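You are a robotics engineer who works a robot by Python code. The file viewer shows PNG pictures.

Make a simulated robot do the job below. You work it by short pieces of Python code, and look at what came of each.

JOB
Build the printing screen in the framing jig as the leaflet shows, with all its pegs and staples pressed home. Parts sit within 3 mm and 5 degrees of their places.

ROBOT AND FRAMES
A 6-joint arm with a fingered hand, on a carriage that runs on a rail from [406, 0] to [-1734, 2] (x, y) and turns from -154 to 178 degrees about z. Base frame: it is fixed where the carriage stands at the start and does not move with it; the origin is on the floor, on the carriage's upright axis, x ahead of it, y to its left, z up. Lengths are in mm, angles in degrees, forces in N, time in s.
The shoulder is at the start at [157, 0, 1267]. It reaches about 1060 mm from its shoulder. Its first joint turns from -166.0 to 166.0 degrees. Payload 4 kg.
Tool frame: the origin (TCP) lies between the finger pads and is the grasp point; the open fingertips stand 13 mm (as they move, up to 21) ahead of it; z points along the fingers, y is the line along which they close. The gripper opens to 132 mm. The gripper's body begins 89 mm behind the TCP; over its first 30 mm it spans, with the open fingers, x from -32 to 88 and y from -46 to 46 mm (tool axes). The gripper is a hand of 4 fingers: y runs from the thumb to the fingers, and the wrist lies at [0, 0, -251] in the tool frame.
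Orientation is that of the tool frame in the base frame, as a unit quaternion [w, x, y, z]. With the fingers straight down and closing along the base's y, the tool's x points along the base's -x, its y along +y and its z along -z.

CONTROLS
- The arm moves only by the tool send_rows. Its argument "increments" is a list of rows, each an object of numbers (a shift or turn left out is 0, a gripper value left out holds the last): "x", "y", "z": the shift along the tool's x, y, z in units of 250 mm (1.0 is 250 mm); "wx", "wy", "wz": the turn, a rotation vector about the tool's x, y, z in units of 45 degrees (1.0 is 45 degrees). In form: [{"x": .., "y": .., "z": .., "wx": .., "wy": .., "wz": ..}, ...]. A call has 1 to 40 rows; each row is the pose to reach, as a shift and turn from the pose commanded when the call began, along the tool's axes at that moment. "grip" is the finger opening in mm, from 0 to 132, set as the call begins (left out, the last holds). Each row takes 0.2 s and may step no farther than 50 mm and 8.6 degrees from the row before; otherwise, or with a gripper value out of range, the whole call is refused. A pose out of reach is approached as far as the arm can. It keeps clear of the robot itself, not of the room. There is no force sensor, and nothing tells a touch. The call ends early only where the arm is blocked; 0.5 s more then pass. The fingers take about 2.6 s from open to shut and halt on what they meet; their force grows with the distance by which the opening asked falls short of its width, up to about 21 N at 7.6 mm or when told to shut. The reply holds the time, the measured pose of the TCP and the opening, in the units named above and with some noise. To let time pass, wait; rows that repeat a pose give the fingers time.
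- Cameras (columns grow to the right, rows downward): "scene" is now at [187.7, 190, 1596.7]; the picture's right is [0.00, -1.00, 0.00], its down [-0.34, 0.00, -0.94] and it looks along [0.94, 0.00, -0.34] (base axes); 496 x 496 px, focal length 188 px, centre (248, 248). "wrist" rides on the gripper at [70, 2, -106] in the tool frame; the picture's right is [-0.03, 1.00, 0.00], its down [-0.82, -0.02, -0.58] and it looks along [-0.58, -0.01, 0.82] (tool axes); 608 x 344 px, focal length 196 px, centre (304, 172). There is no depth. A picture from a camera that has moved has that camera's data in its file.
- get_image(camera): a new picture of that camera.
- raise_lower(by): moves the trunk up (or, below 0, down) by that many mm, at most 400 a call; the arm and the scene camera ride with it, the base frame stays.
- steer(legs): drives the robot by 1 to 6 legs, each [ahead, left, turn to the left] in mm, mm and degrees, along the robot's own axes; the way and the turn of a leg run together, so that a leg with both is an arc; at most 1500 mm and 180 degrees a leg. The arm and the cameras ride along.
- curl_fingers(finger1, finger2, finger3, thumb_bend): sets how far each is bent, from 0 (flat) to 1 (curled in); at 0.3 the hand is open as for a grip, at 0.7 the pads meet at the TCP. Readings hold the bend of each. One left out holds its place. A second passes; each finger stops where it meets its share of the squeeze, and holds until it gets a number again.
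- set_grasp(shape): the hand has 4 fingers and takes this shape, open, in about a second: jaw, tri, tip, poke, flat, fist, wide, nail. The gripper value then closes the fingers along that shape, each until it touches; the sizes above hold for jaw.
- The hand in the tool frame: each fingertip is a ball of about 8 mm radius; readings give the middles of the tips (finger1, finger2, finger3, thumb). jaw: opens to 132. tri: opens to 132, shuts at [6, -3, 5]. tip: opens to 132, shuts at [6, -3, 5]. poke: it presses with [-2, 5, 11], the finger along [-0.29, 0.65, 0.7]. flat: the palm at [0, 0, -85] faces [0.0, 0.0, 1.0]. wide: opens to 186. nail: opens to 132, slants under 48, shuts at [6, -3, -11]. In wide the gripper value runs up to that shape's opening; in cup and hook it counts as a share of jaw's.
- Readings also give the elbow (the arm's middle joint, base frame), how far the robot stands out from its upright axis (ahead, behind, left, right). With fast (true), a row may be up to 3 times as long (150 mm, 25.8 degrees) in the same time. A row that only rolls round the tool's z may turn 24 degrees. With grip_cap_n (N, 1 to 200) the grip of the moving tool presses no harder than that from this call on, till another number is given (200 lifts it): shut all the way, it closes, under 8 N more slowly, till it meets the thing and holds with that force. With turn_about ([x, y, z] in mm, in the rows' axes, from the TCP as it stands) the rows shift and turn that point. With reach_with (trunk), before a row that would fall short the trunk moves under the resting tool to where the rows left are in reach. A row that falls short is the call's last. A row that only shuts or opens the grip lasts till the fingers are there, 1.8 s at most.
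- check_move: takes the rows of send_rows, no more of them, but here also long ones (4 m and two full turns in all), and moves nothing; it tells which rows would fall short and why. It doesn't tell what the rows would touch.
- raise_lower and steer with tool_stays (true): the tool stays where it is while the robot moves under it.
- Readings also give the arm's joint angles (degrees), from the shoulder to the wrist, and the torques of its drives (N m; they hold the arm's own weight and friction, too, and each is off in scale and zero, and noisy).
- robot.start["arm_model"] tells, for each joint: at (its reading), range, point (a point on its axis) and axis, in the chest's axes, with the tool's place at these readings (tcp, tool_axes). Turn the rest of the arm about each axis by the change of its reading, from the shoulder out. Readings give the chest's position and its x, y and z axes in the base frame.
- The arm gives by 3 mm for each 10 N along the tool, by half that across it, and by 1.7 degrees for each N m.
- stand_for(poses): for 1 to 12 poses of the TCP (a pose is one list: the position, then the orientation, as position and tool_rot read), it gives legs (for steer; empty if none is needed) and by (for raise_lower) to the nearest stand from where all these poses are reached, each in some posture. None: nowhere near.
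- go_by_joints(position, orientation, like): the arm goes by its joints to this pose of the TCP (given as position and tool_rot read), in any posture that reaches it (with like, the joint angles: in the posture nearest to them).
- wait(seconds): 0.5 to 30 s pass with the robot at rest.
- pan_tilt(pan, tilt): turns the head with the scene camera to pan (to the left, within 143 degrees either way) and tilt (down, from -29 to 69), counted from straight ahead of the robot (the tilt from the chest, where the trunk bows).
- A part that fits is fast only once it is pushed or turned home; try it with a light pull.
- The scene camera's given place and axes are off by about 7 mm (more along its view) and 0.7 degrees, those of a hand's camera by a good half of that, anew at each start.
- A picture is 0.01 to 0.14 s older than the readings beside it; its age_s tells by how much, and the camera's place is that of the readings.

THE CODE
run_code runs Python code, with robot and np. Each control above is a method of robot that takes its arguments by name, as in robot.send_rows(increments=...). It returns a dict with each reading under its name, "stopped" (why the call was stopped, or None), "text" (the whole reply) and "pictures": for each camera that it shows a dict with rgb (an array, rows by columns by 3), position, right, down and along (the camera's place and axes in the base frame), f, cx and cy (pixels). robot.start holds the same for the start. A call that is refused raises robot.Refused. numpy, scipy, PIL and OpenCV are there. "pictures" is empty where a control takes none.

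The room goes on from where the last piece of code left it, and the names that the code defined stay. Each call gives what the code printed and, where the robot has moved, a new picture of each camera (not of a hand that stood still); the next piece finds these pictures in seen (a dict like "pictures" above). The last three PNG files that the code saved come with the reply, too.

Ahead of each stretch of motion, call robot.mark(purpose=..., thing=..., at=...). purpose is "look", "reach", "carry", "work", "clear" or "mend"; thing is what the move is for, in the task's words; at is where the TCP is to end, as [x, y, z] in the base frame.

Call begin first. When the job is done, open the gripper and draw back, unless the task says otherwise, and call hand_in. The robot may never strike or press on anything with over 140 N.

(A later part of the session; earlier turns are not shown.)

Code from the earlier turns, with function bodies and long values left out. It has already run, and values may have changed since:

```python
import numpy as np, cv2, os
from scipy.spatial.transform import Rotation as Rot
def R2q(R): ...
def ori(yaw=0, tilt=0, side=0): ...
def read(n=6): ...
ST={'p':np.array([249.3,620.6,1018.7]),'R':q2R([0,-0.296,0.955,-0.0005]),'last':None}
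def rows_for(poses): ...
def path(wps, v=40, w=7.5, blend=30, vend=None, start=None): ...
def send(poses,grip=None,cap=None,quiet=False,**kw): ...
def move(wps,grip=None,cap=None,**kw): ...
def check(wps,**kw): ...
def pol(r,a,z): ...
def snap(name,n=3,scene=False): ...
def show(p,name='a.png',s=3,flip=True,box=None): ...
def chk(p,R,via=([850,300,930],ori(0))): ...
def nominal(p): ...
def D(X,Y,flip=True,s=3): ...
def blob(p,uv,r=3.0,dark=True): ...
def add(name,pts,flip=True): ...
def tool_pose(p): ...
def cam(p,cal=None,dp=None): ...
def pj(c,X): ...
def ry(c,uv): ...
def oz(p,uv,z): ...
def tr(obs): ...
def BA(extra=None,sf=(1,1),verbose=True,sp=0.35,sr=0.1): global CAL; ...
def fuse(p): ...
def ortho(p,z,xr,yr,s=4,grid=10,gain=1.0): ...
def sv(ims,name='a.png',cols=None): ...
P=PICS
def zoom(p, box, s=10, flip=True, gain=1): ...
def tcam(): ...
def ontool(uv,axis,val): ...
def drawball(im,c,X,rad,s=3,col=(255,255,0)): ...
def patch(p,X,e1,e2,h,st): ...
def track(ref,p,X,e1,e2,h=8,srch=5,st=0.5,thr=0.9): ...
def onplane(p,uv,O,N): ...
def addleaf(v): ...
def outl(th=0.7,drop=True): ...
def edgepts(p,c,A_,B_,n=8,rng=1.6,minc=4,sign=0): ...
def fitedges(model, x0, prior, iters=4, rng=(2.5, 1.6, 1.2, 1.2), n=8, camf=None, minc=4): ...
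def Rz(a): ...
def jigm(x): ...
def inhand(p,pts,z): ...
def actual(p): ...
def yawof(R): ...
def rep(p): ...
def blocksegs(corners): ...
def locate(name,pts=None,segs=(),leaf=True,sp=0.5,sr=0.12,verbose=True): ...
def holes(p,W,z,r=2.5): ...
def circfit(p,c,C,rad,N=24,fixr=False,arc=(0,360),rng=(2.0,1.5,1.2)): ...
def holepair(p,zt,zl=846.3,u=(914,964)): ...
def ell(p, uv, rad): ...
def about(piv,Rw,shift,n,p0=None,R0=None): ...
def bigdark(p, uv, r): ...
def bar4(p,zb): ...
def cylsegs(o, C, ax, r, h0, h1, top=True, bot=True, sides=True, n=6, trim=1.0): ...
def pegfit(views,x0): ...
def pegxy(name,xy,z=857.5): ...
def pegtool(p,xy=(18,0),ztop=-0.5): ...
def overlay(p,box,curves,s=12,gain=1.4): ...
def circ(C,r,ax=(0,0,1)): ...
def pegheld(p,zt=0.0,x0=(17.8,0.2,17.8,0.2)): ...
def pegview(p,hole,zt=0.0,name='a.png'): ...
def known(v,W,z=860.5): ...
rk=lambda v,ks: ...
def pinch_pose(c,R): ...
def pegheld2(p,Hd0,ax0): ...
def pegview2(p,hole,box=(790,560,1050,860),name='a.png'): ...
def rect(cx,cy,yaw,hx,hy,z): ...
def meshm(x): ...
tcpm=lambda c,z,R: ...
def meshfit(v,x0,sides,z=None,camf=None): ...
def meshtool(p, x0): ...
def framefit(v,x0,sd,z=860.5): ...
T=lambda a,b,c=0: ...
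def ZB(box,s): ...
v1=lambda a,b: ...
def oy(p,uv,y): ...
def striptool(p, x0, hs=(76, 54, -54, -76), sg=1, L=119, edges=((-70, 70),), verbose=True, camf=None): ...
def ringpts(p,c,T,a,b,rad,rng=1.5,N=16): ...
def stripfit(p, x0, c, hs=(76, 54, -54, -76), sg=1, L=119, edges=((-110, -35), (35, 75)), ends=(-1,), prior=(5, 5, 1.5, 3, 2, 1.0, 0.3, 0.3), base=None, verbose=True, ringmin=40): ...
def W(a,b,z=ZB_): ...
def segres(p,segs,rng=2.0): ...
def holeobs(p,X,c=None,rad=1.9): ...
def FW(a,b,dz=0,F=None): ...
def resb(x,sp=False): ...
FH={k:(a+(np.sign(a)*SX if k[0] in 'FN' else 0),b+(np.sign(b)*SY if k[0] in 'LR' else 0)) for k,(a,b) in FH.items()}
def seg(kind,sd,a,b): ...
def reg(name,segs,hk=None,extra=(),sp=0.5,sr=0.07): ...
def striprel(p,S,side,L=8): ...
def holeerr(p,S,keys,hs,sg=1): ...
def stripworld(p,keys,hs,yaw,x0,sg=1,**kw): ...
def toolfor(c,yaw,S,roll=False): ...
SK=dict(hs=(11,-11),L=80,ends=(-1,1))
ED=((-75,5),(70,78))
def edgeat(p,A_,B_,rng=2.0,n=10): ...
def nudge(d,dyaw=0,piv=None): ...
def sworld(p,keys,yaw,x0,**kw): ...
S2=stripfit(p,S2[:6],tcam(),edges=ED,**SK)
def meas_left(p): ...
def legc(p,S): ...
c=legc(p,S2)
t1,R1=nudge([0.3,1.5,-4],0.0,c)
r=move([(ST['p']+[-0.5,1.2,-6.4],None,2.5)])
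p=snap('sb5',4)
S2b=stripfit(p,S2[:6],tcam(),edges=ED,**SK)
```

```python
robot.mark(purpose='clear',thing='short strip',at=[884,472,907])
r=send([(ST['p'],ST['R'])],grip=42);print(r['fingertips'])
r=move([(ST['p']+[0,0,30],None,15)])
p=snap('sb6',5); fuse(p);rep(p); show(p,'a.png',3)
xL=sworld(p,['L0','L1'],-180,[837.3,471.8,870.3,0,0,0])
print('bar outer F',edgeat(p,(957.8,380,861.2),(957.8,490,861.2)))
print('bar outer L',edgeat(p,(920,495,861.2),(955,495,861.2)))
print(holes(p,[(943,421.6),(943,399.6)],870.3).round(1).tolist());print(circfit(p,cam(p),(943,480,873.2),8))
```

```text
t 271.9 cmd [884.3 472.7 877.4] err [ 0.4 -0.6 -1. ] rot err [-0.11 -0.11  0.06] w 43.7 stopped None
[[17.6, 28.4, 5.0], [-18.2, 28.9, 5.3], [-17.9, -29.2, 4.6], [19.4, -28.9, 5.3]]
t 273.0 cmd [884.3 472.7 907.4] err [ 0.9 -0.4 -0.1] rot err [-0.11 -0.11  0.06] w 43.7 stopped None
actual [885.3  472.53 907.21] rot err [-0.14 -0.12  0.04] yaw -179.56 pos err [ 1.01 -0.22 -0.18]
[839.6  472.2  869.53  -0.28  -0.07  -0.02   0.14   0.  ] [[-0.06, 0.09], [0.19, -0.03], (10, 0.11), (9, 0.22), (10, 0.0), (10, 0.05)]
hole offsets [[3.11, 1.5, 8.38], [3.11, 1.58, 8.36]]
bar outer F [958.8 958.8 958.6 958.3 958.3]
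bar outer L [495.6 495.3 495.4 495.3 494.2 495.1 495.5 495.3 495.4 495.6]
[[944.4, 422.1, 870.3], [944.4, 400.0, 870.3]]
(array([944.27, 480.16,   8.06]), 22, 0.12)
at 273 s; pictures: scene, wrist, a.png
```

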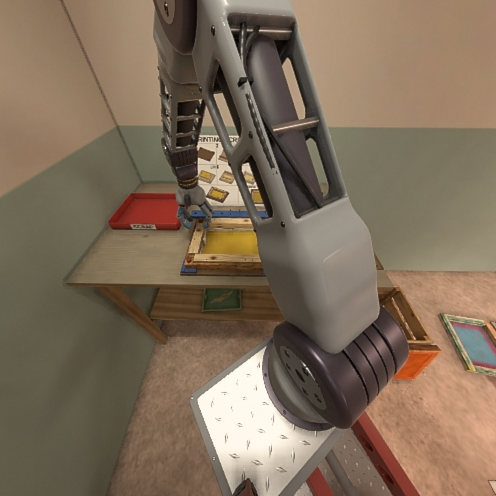

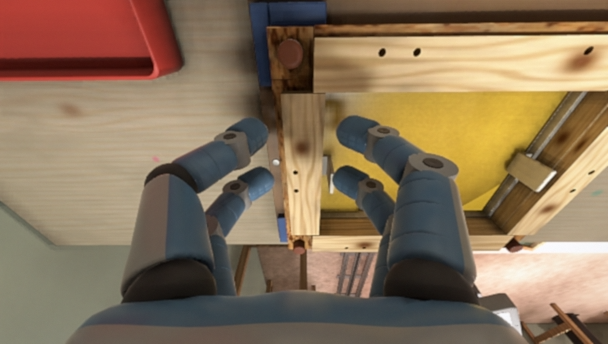

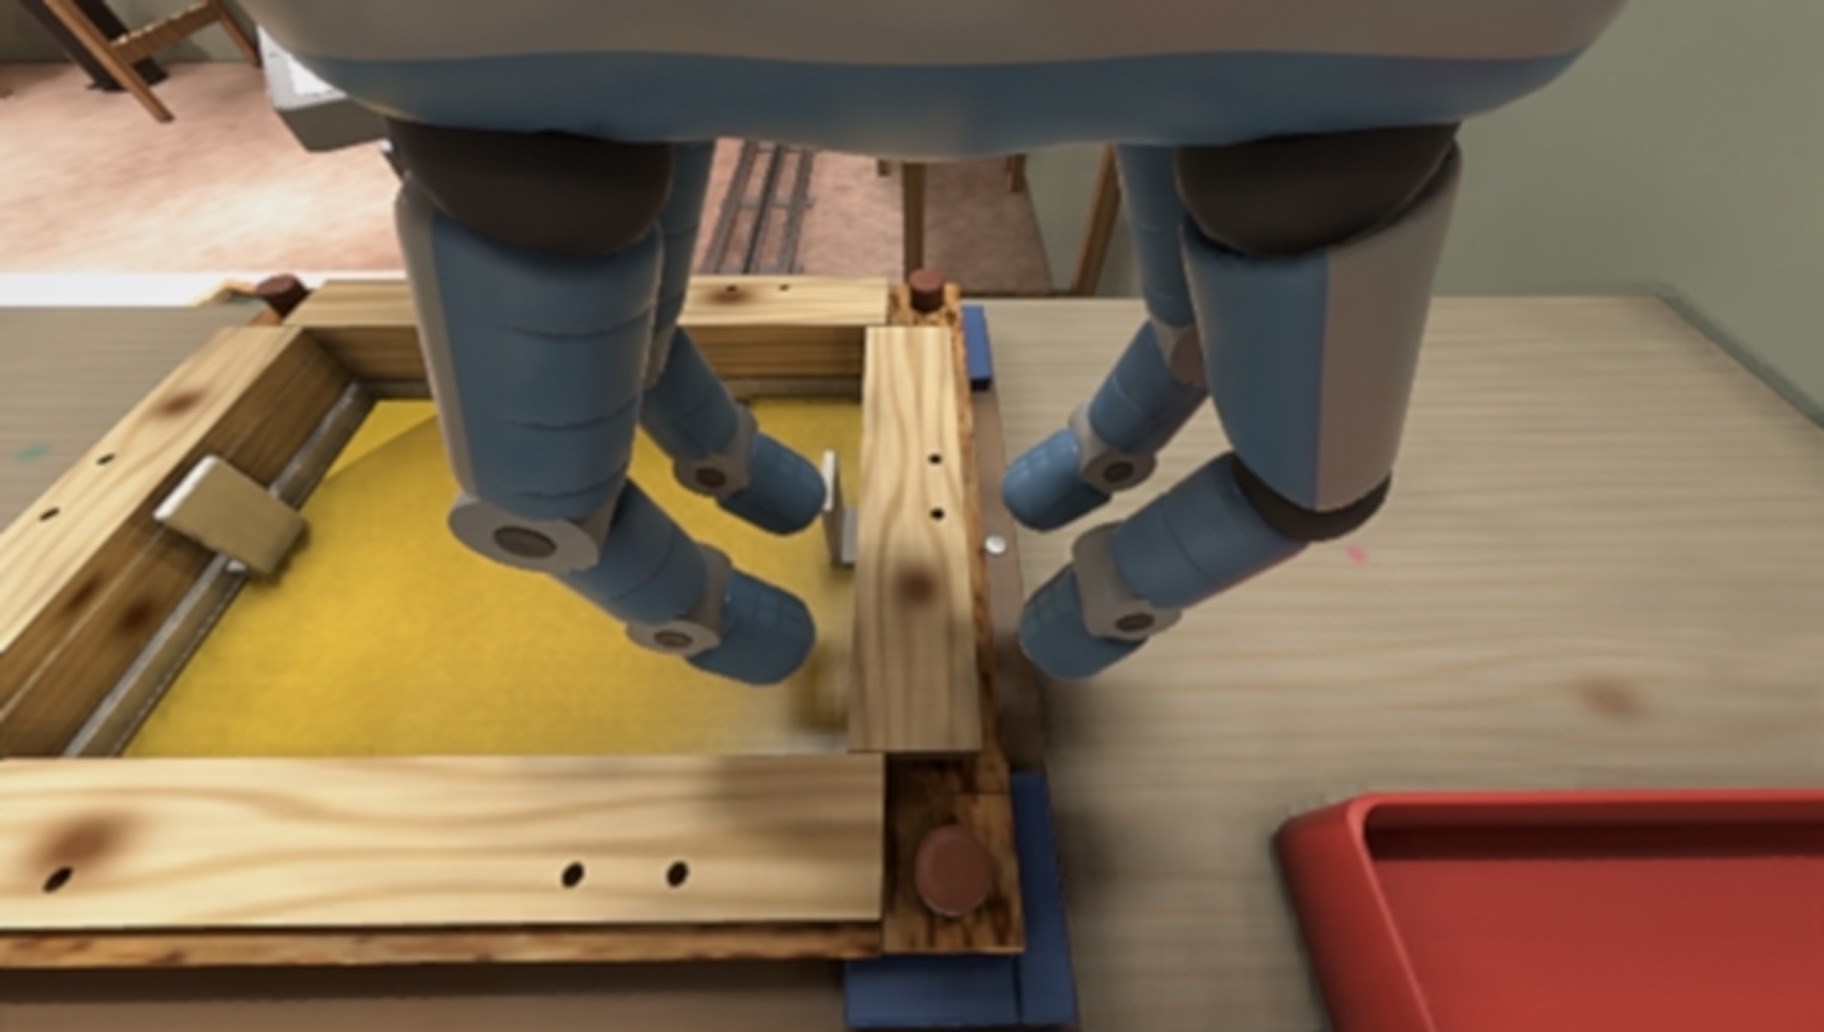

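```python
sv([zoom(P['lb4b'],(1380,220,1680,500),10),zoom(P['lb5'],(1420,220,1720,500),10)],'a.png',2)
sv([zoom(P['v2'],(1360,490,1480,620),20),zoom(P['lb4b'],(1190,650,1430,920),10),zoom(P['la4b'],(0,250,330,540),9),zoom(P['leaf2'],(1160,400,1230,460),20)],'b.png',2)
print([k for k in P if k[0] in 'uw'])
show(P['w1'],'c.png',3)
```

```text
['u0', 'u1', 'u2', 'u3', 'u4', 'u5', 'u6', 'w1', 'w2', 'w3', 'w4', 'w5', 'w6']
at 273 s; pictures: b.png, c.png
```

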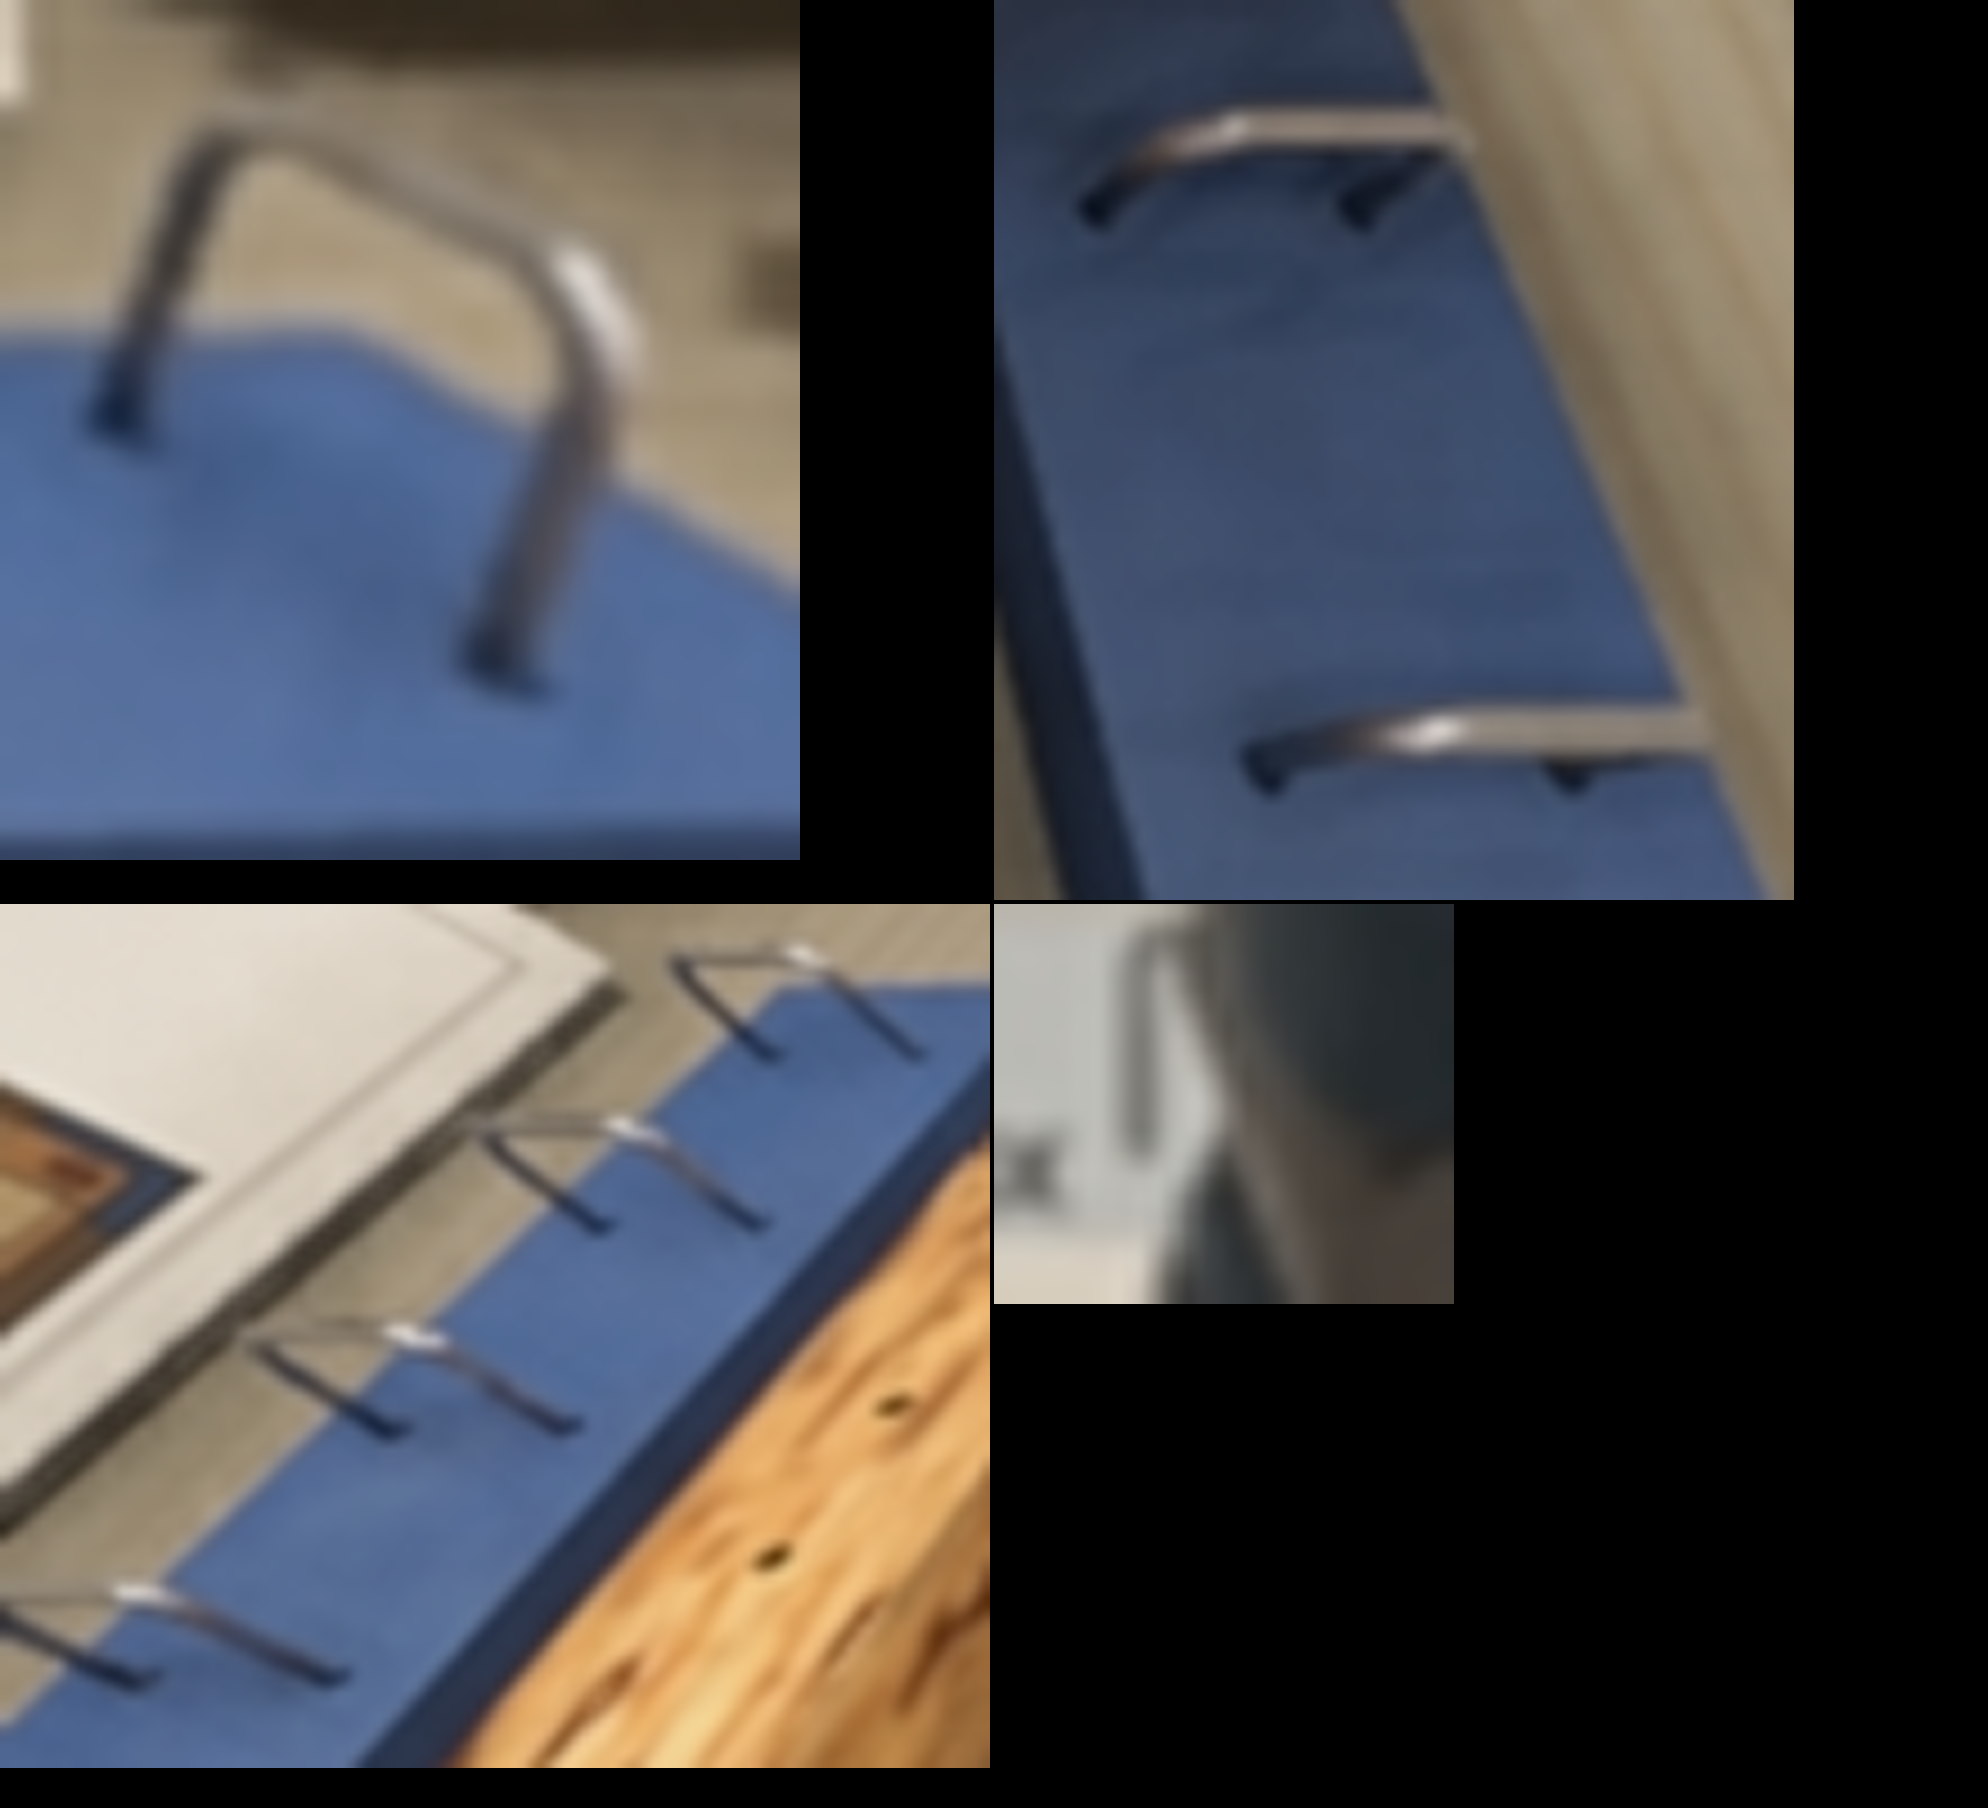

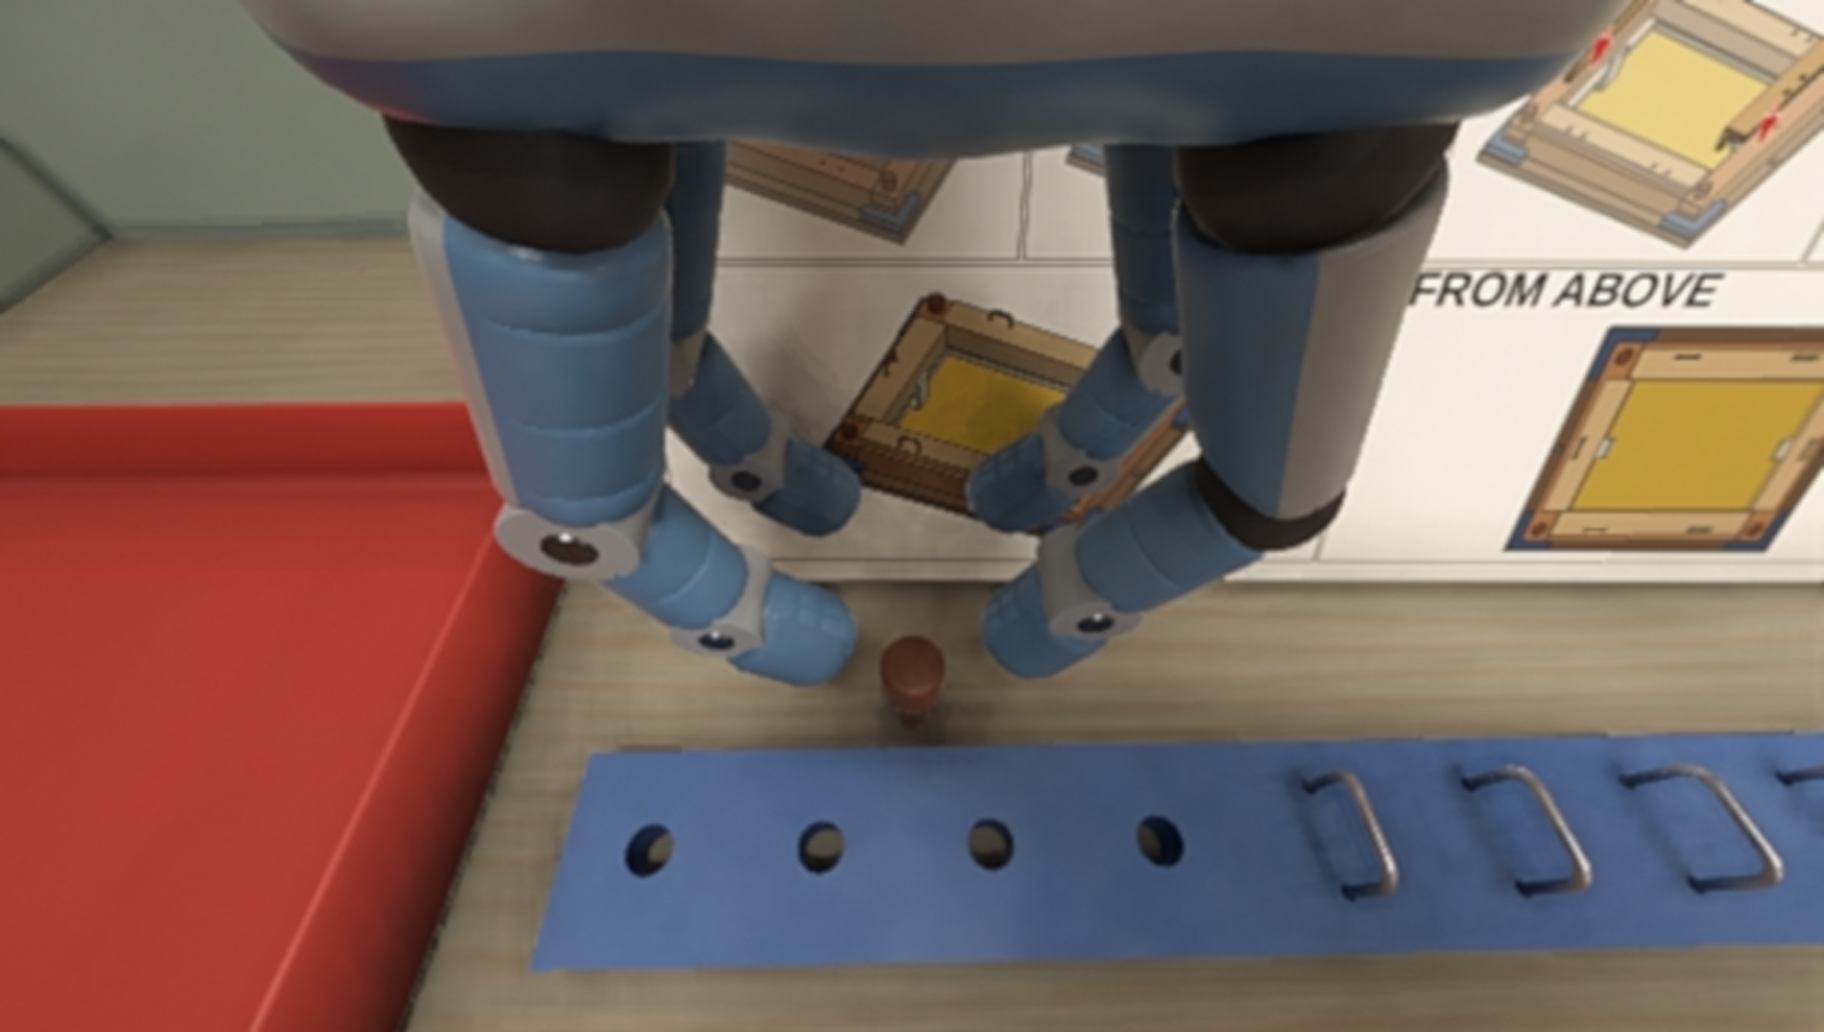

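```python
robot.mark(purpose='reach',thing='staple',at=[1031.5,146.4,851])
tp=pinch_pose([1031.5,164.4,873],ori(-90));print(tp)
wp=[((895,450,918),ori(-174),25),((1020,165,905),ori(-93)),(tp+[0.5,1.0,0.3],ori(-89.9),20)]
check(wp);r=move(wp,grip=35);print(r['fingertips'])
p=snap('k0',5); fuse(p); rep(p); show(p,'a.png',3)
sv([zoom(p,(760,560,1070,1030),9)],'b.png')
```

```text
[1031.5  146.4  878. ]
every row is in reach
fingertips at the last pose, as now bent (base frame): [[1060.0, 165.0, 873.0], [1060.0, 129.0, 873.0], [1002.0, 129.0, 873.0], [1002.0, 166.0, 873.0]]
t 276.7 cmd [1032.   147.4  878.3] err [-1.8 -1.  -0.8] rot err [0.08 0.08 0.06] w 33.9 stopped None
[[18.4, 24.4, 4.8], [-18.4, 24.8, 4.8], [-17.8, -24.2, 4.8], [19.7, -25.3, 6.6]]
actual [1030.68  146.57  877.22] rot err [0.1  0.03 0.03] yaw -89.87 pos err [-1.32 -0.83 -1.08]
at 277 s; pictures: scene, wrist, a.png, b.png
```

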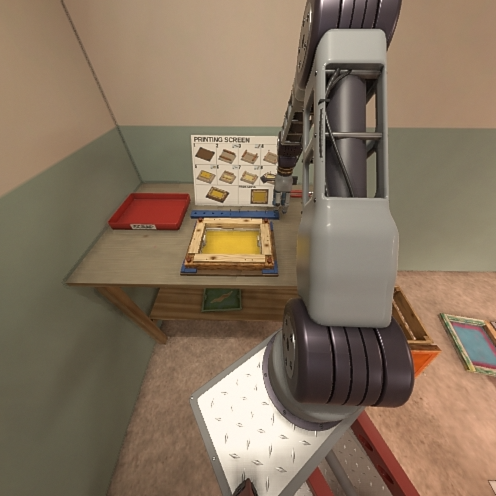

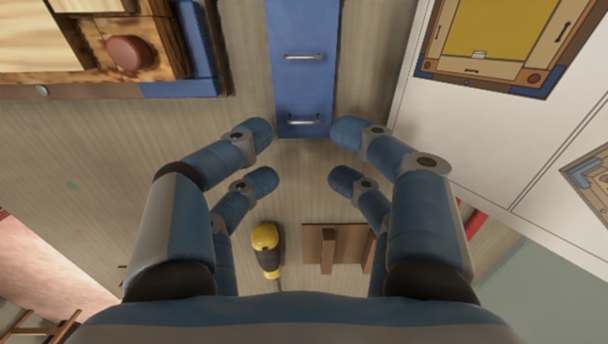

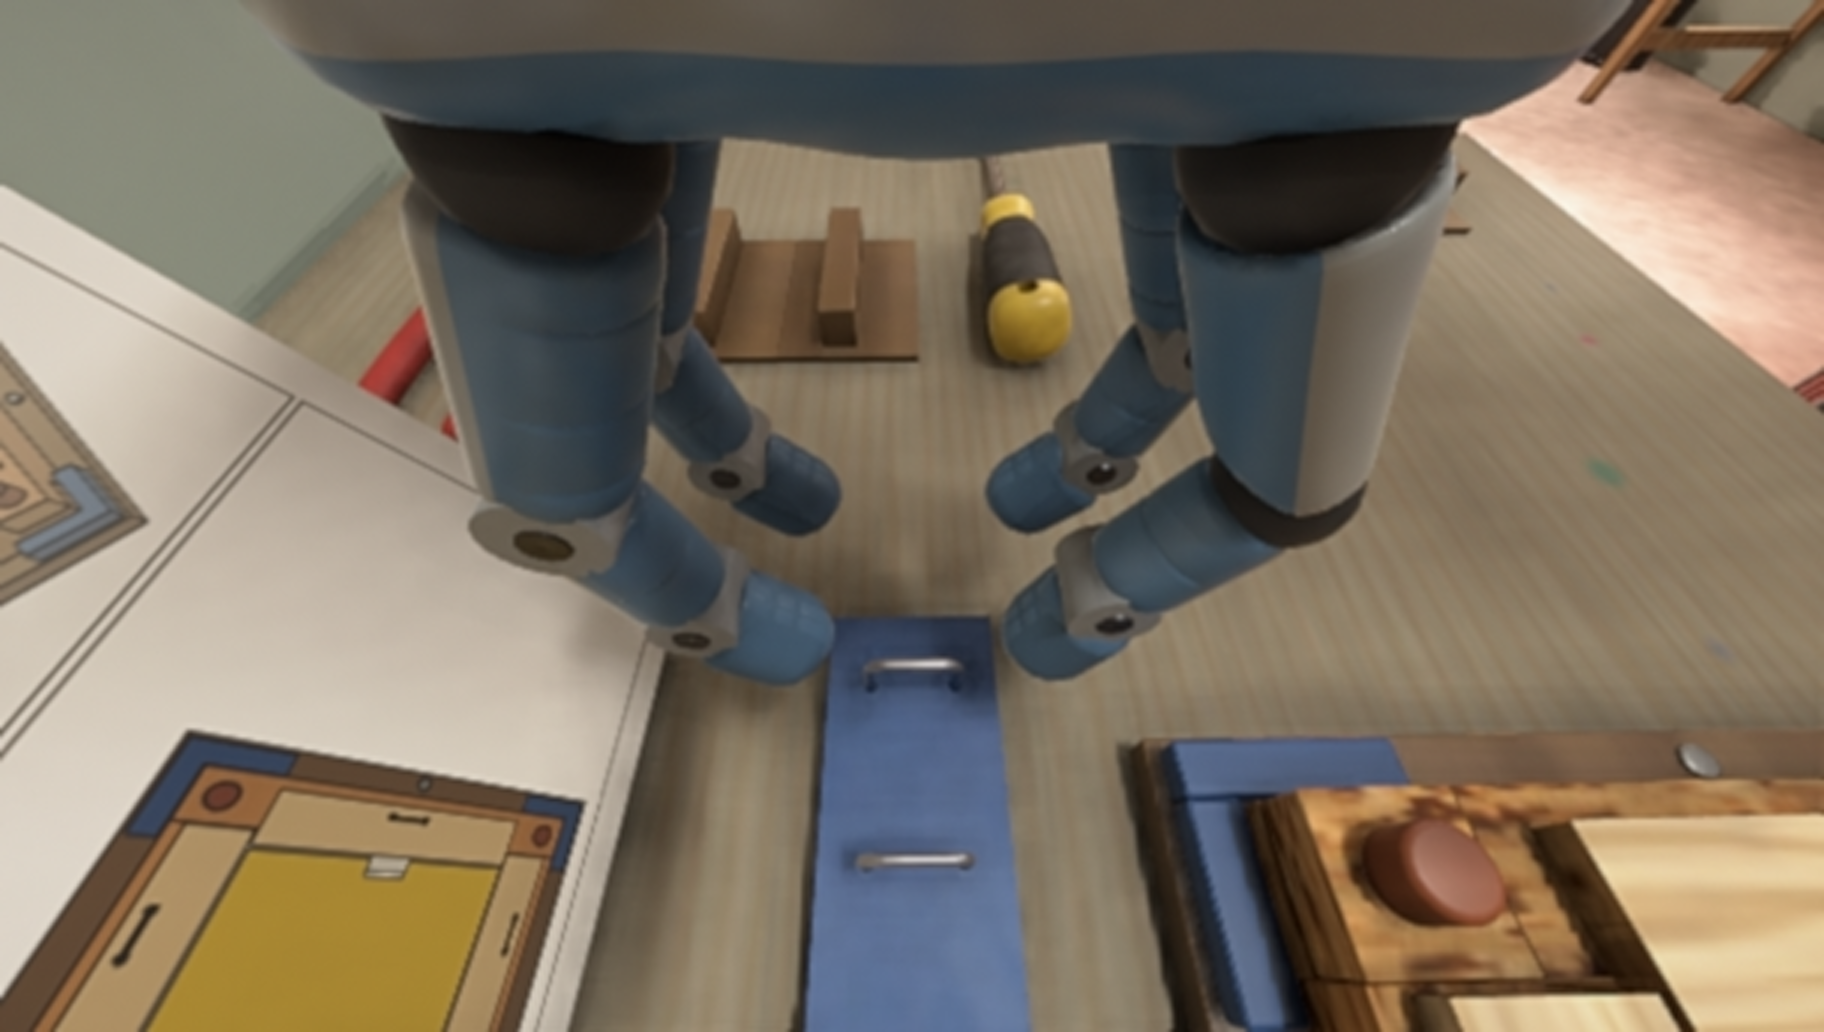

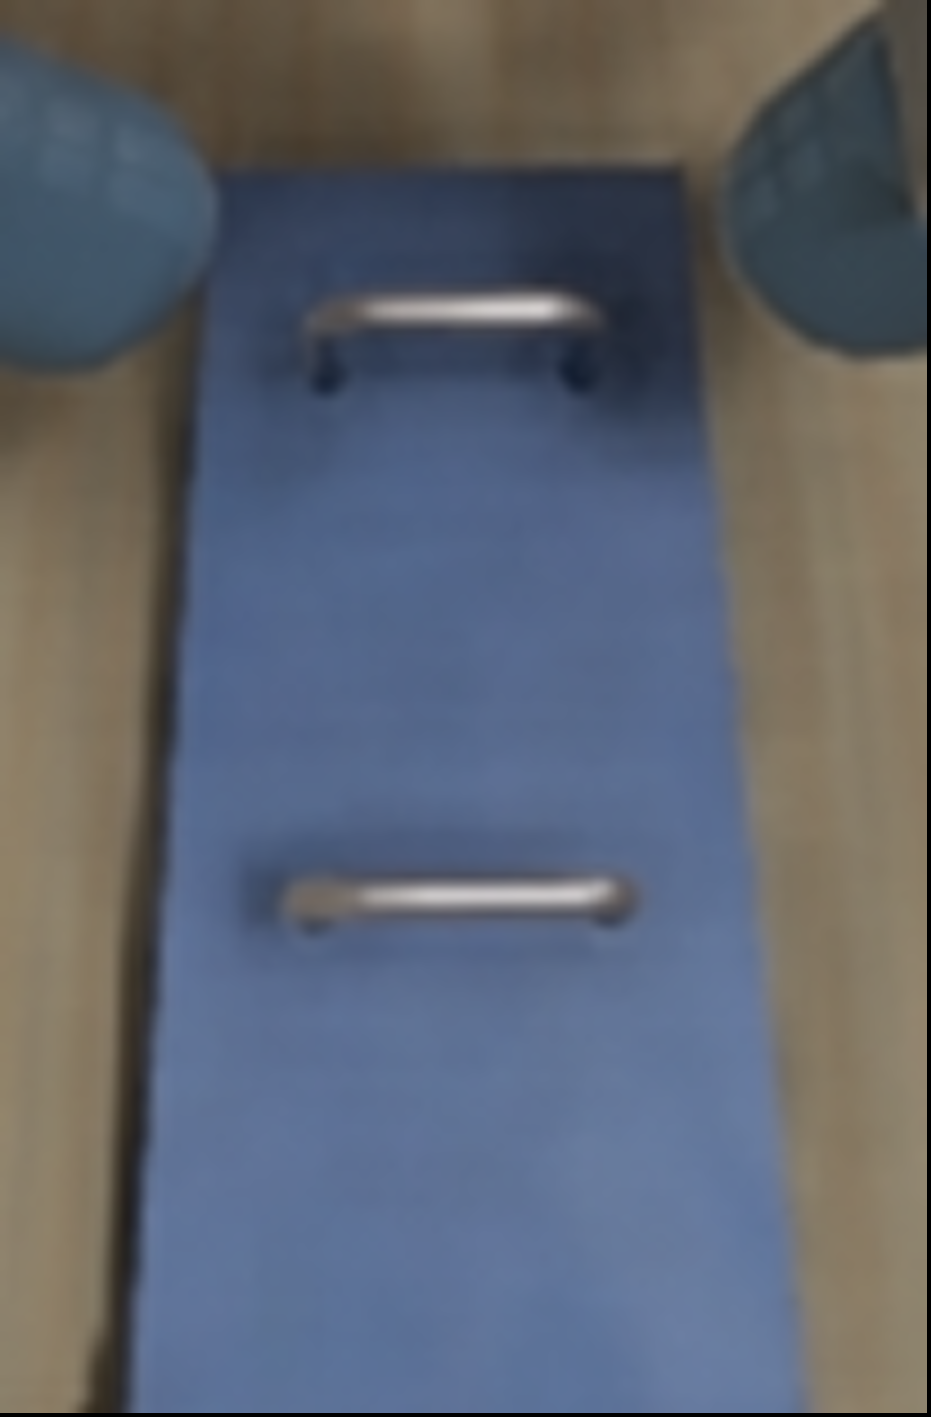

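```python
zk=ZB((760,560,1070,1030),9)
for z in (850,852,854): print(z,[oz(p,zk(*u),z)[:2].round(1).tolist() for u in[(455,308),(305,322),(605,320),(460,897),(283,900),(638,898)]])
print([oz(p,zk(*u),834.4)[:2].round(1).tolist() for u in[(325,377),(578,374),(215,170),(682,165)]])
def wire(Lg=30.5,rc=4.5,hw=11):
    # centre line, origin at crown centre, local y along crown, z down
    an=np.radians(np.linspace(0,90,7))
    h=[(0,hw,Lg),(0,hw,rc)]+[(0,hw-rc+rc*np.cos(a),rc-rc*np.sin(a)) for a in an]
    h=np.array(h,float);return np.vstack([h,h[::-1]*[1,-1,1]])
def stw(c,R,**k): return R.apply(wire(**k))+np.array(c,float)
ims=[]
for v,box,ys,s_ in(('k0',(830,630,1000,900),(164.4,204.4),10),('lb4b',(1190,650,1430,920),(284.4,324.4),10),('w1',(1280,730,1620,920),(364.4,324.4),8),('v2',(1360,490,1480,620),(164.4,),18)):
    q=P[v];ims.append(overlay(q,box,[(cam(q),stw((1031.5,y,851.5),ori(-90),Lg=17.1),(0,255,0)) for y in ys],s=s_,gain=1.3))
sv(ims,'a.png',2)
```

```text
850 [[1030.8, 163.6], [1042.7, 164.6], [1018.9, 164.8], [1031.1, 204.5], [1042.9, 204.5], [1019.2, 204.7]]
852 [[1030.8, 164.4], [1042.6, 165.4], [1019.1, 165.5], [1031.1, 204.6], [1042.7, 204.7], [1019.4, 204.9]]
854 [[1030.8, 165.2], [1042.4, 166.1], [1019.2, 166.3], [1031.1, 204.8], [1042.6, 204.8], [1019.6, 205.0]]
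[[1042.1, 163.6], [1020.0, 163.7], [1052.9, 143.8], [1009.2, 143.9]]
at 277 s; pictures: a.png
```

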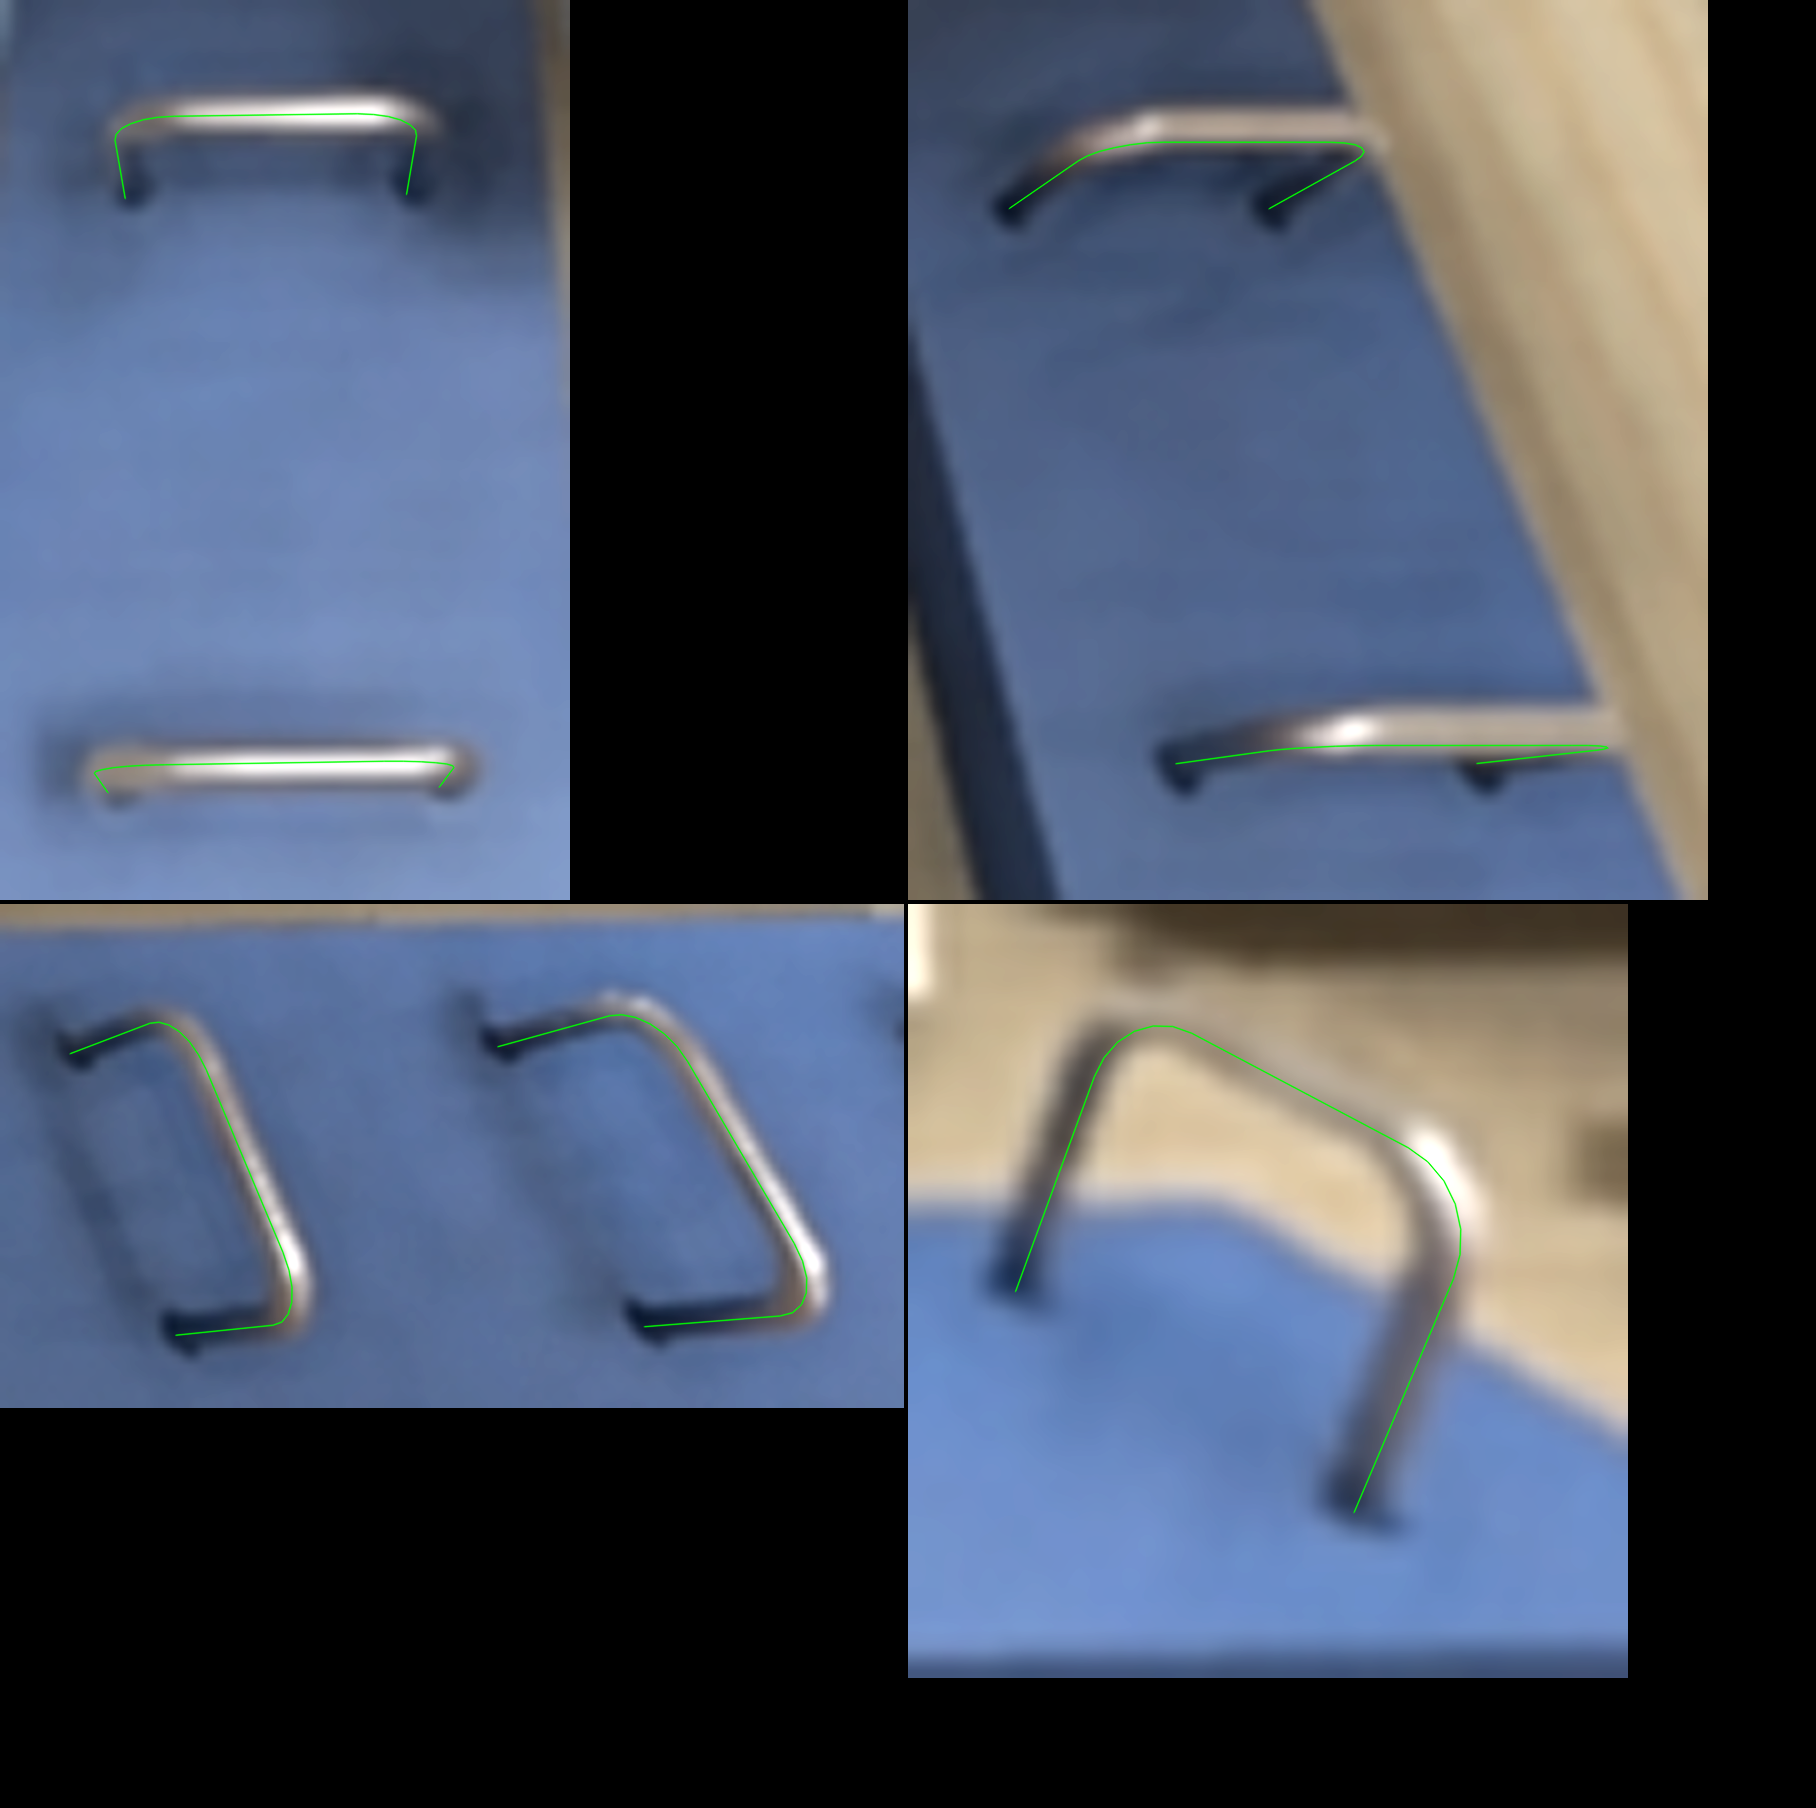

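```python
r=move([(ST['p']+[0.3,-0.5,-25.0],None,8)])
p=snap('k1',3); fuse(p); rep(p)
r=send([(ST['p'],ST['R'])],grip=0,cap=10);print(r['fingertips'])
p2=snap('k2',3); fuse(p2); rep(p2)
box=(740,520,1100,760)
sv([overlay(q,box,[(cam(q),stw((1030.9,164.3,852),ori(-90),Lg=17.6),(0,255,0))],s=8,gain=1.3) for q in(p,p2)]+[zoom(q,box,8,gain=1.3) for q in(p,p2)],'a.png',2)
```

```text
t 278.1 cmd [1032.3  146.9  853.3] err [-0.9 -1.  -1.6] rot err [0.08 0.08 0.06] w 33.9 stopped None
actual [1031.72  146.81  852.32] rot err [ 0.1  -0.01  0.04] yaw -89.86 pos err [-0.58 -0.09 -0.98]
t 279.2 cmd [1032.3  146.9  853.3] err [-1.  -0.6 -1.5] rot err [0.08 0.08 0.06] w 15.4 stopped None
[[17.9, 21.8, 4.8], [-18.7, 13.2, 5.2], [-18.3, -10.0, 6.3], [19.1, -18.9, 6.0]]
actual [1031.63  147.17  852.42] rot err [ 0.11 -0.01  0.05] yaw -89.85 pos err [-0.67  0.27 -0.88]
at 279 s; pictures: scene, wrist, a.png
```

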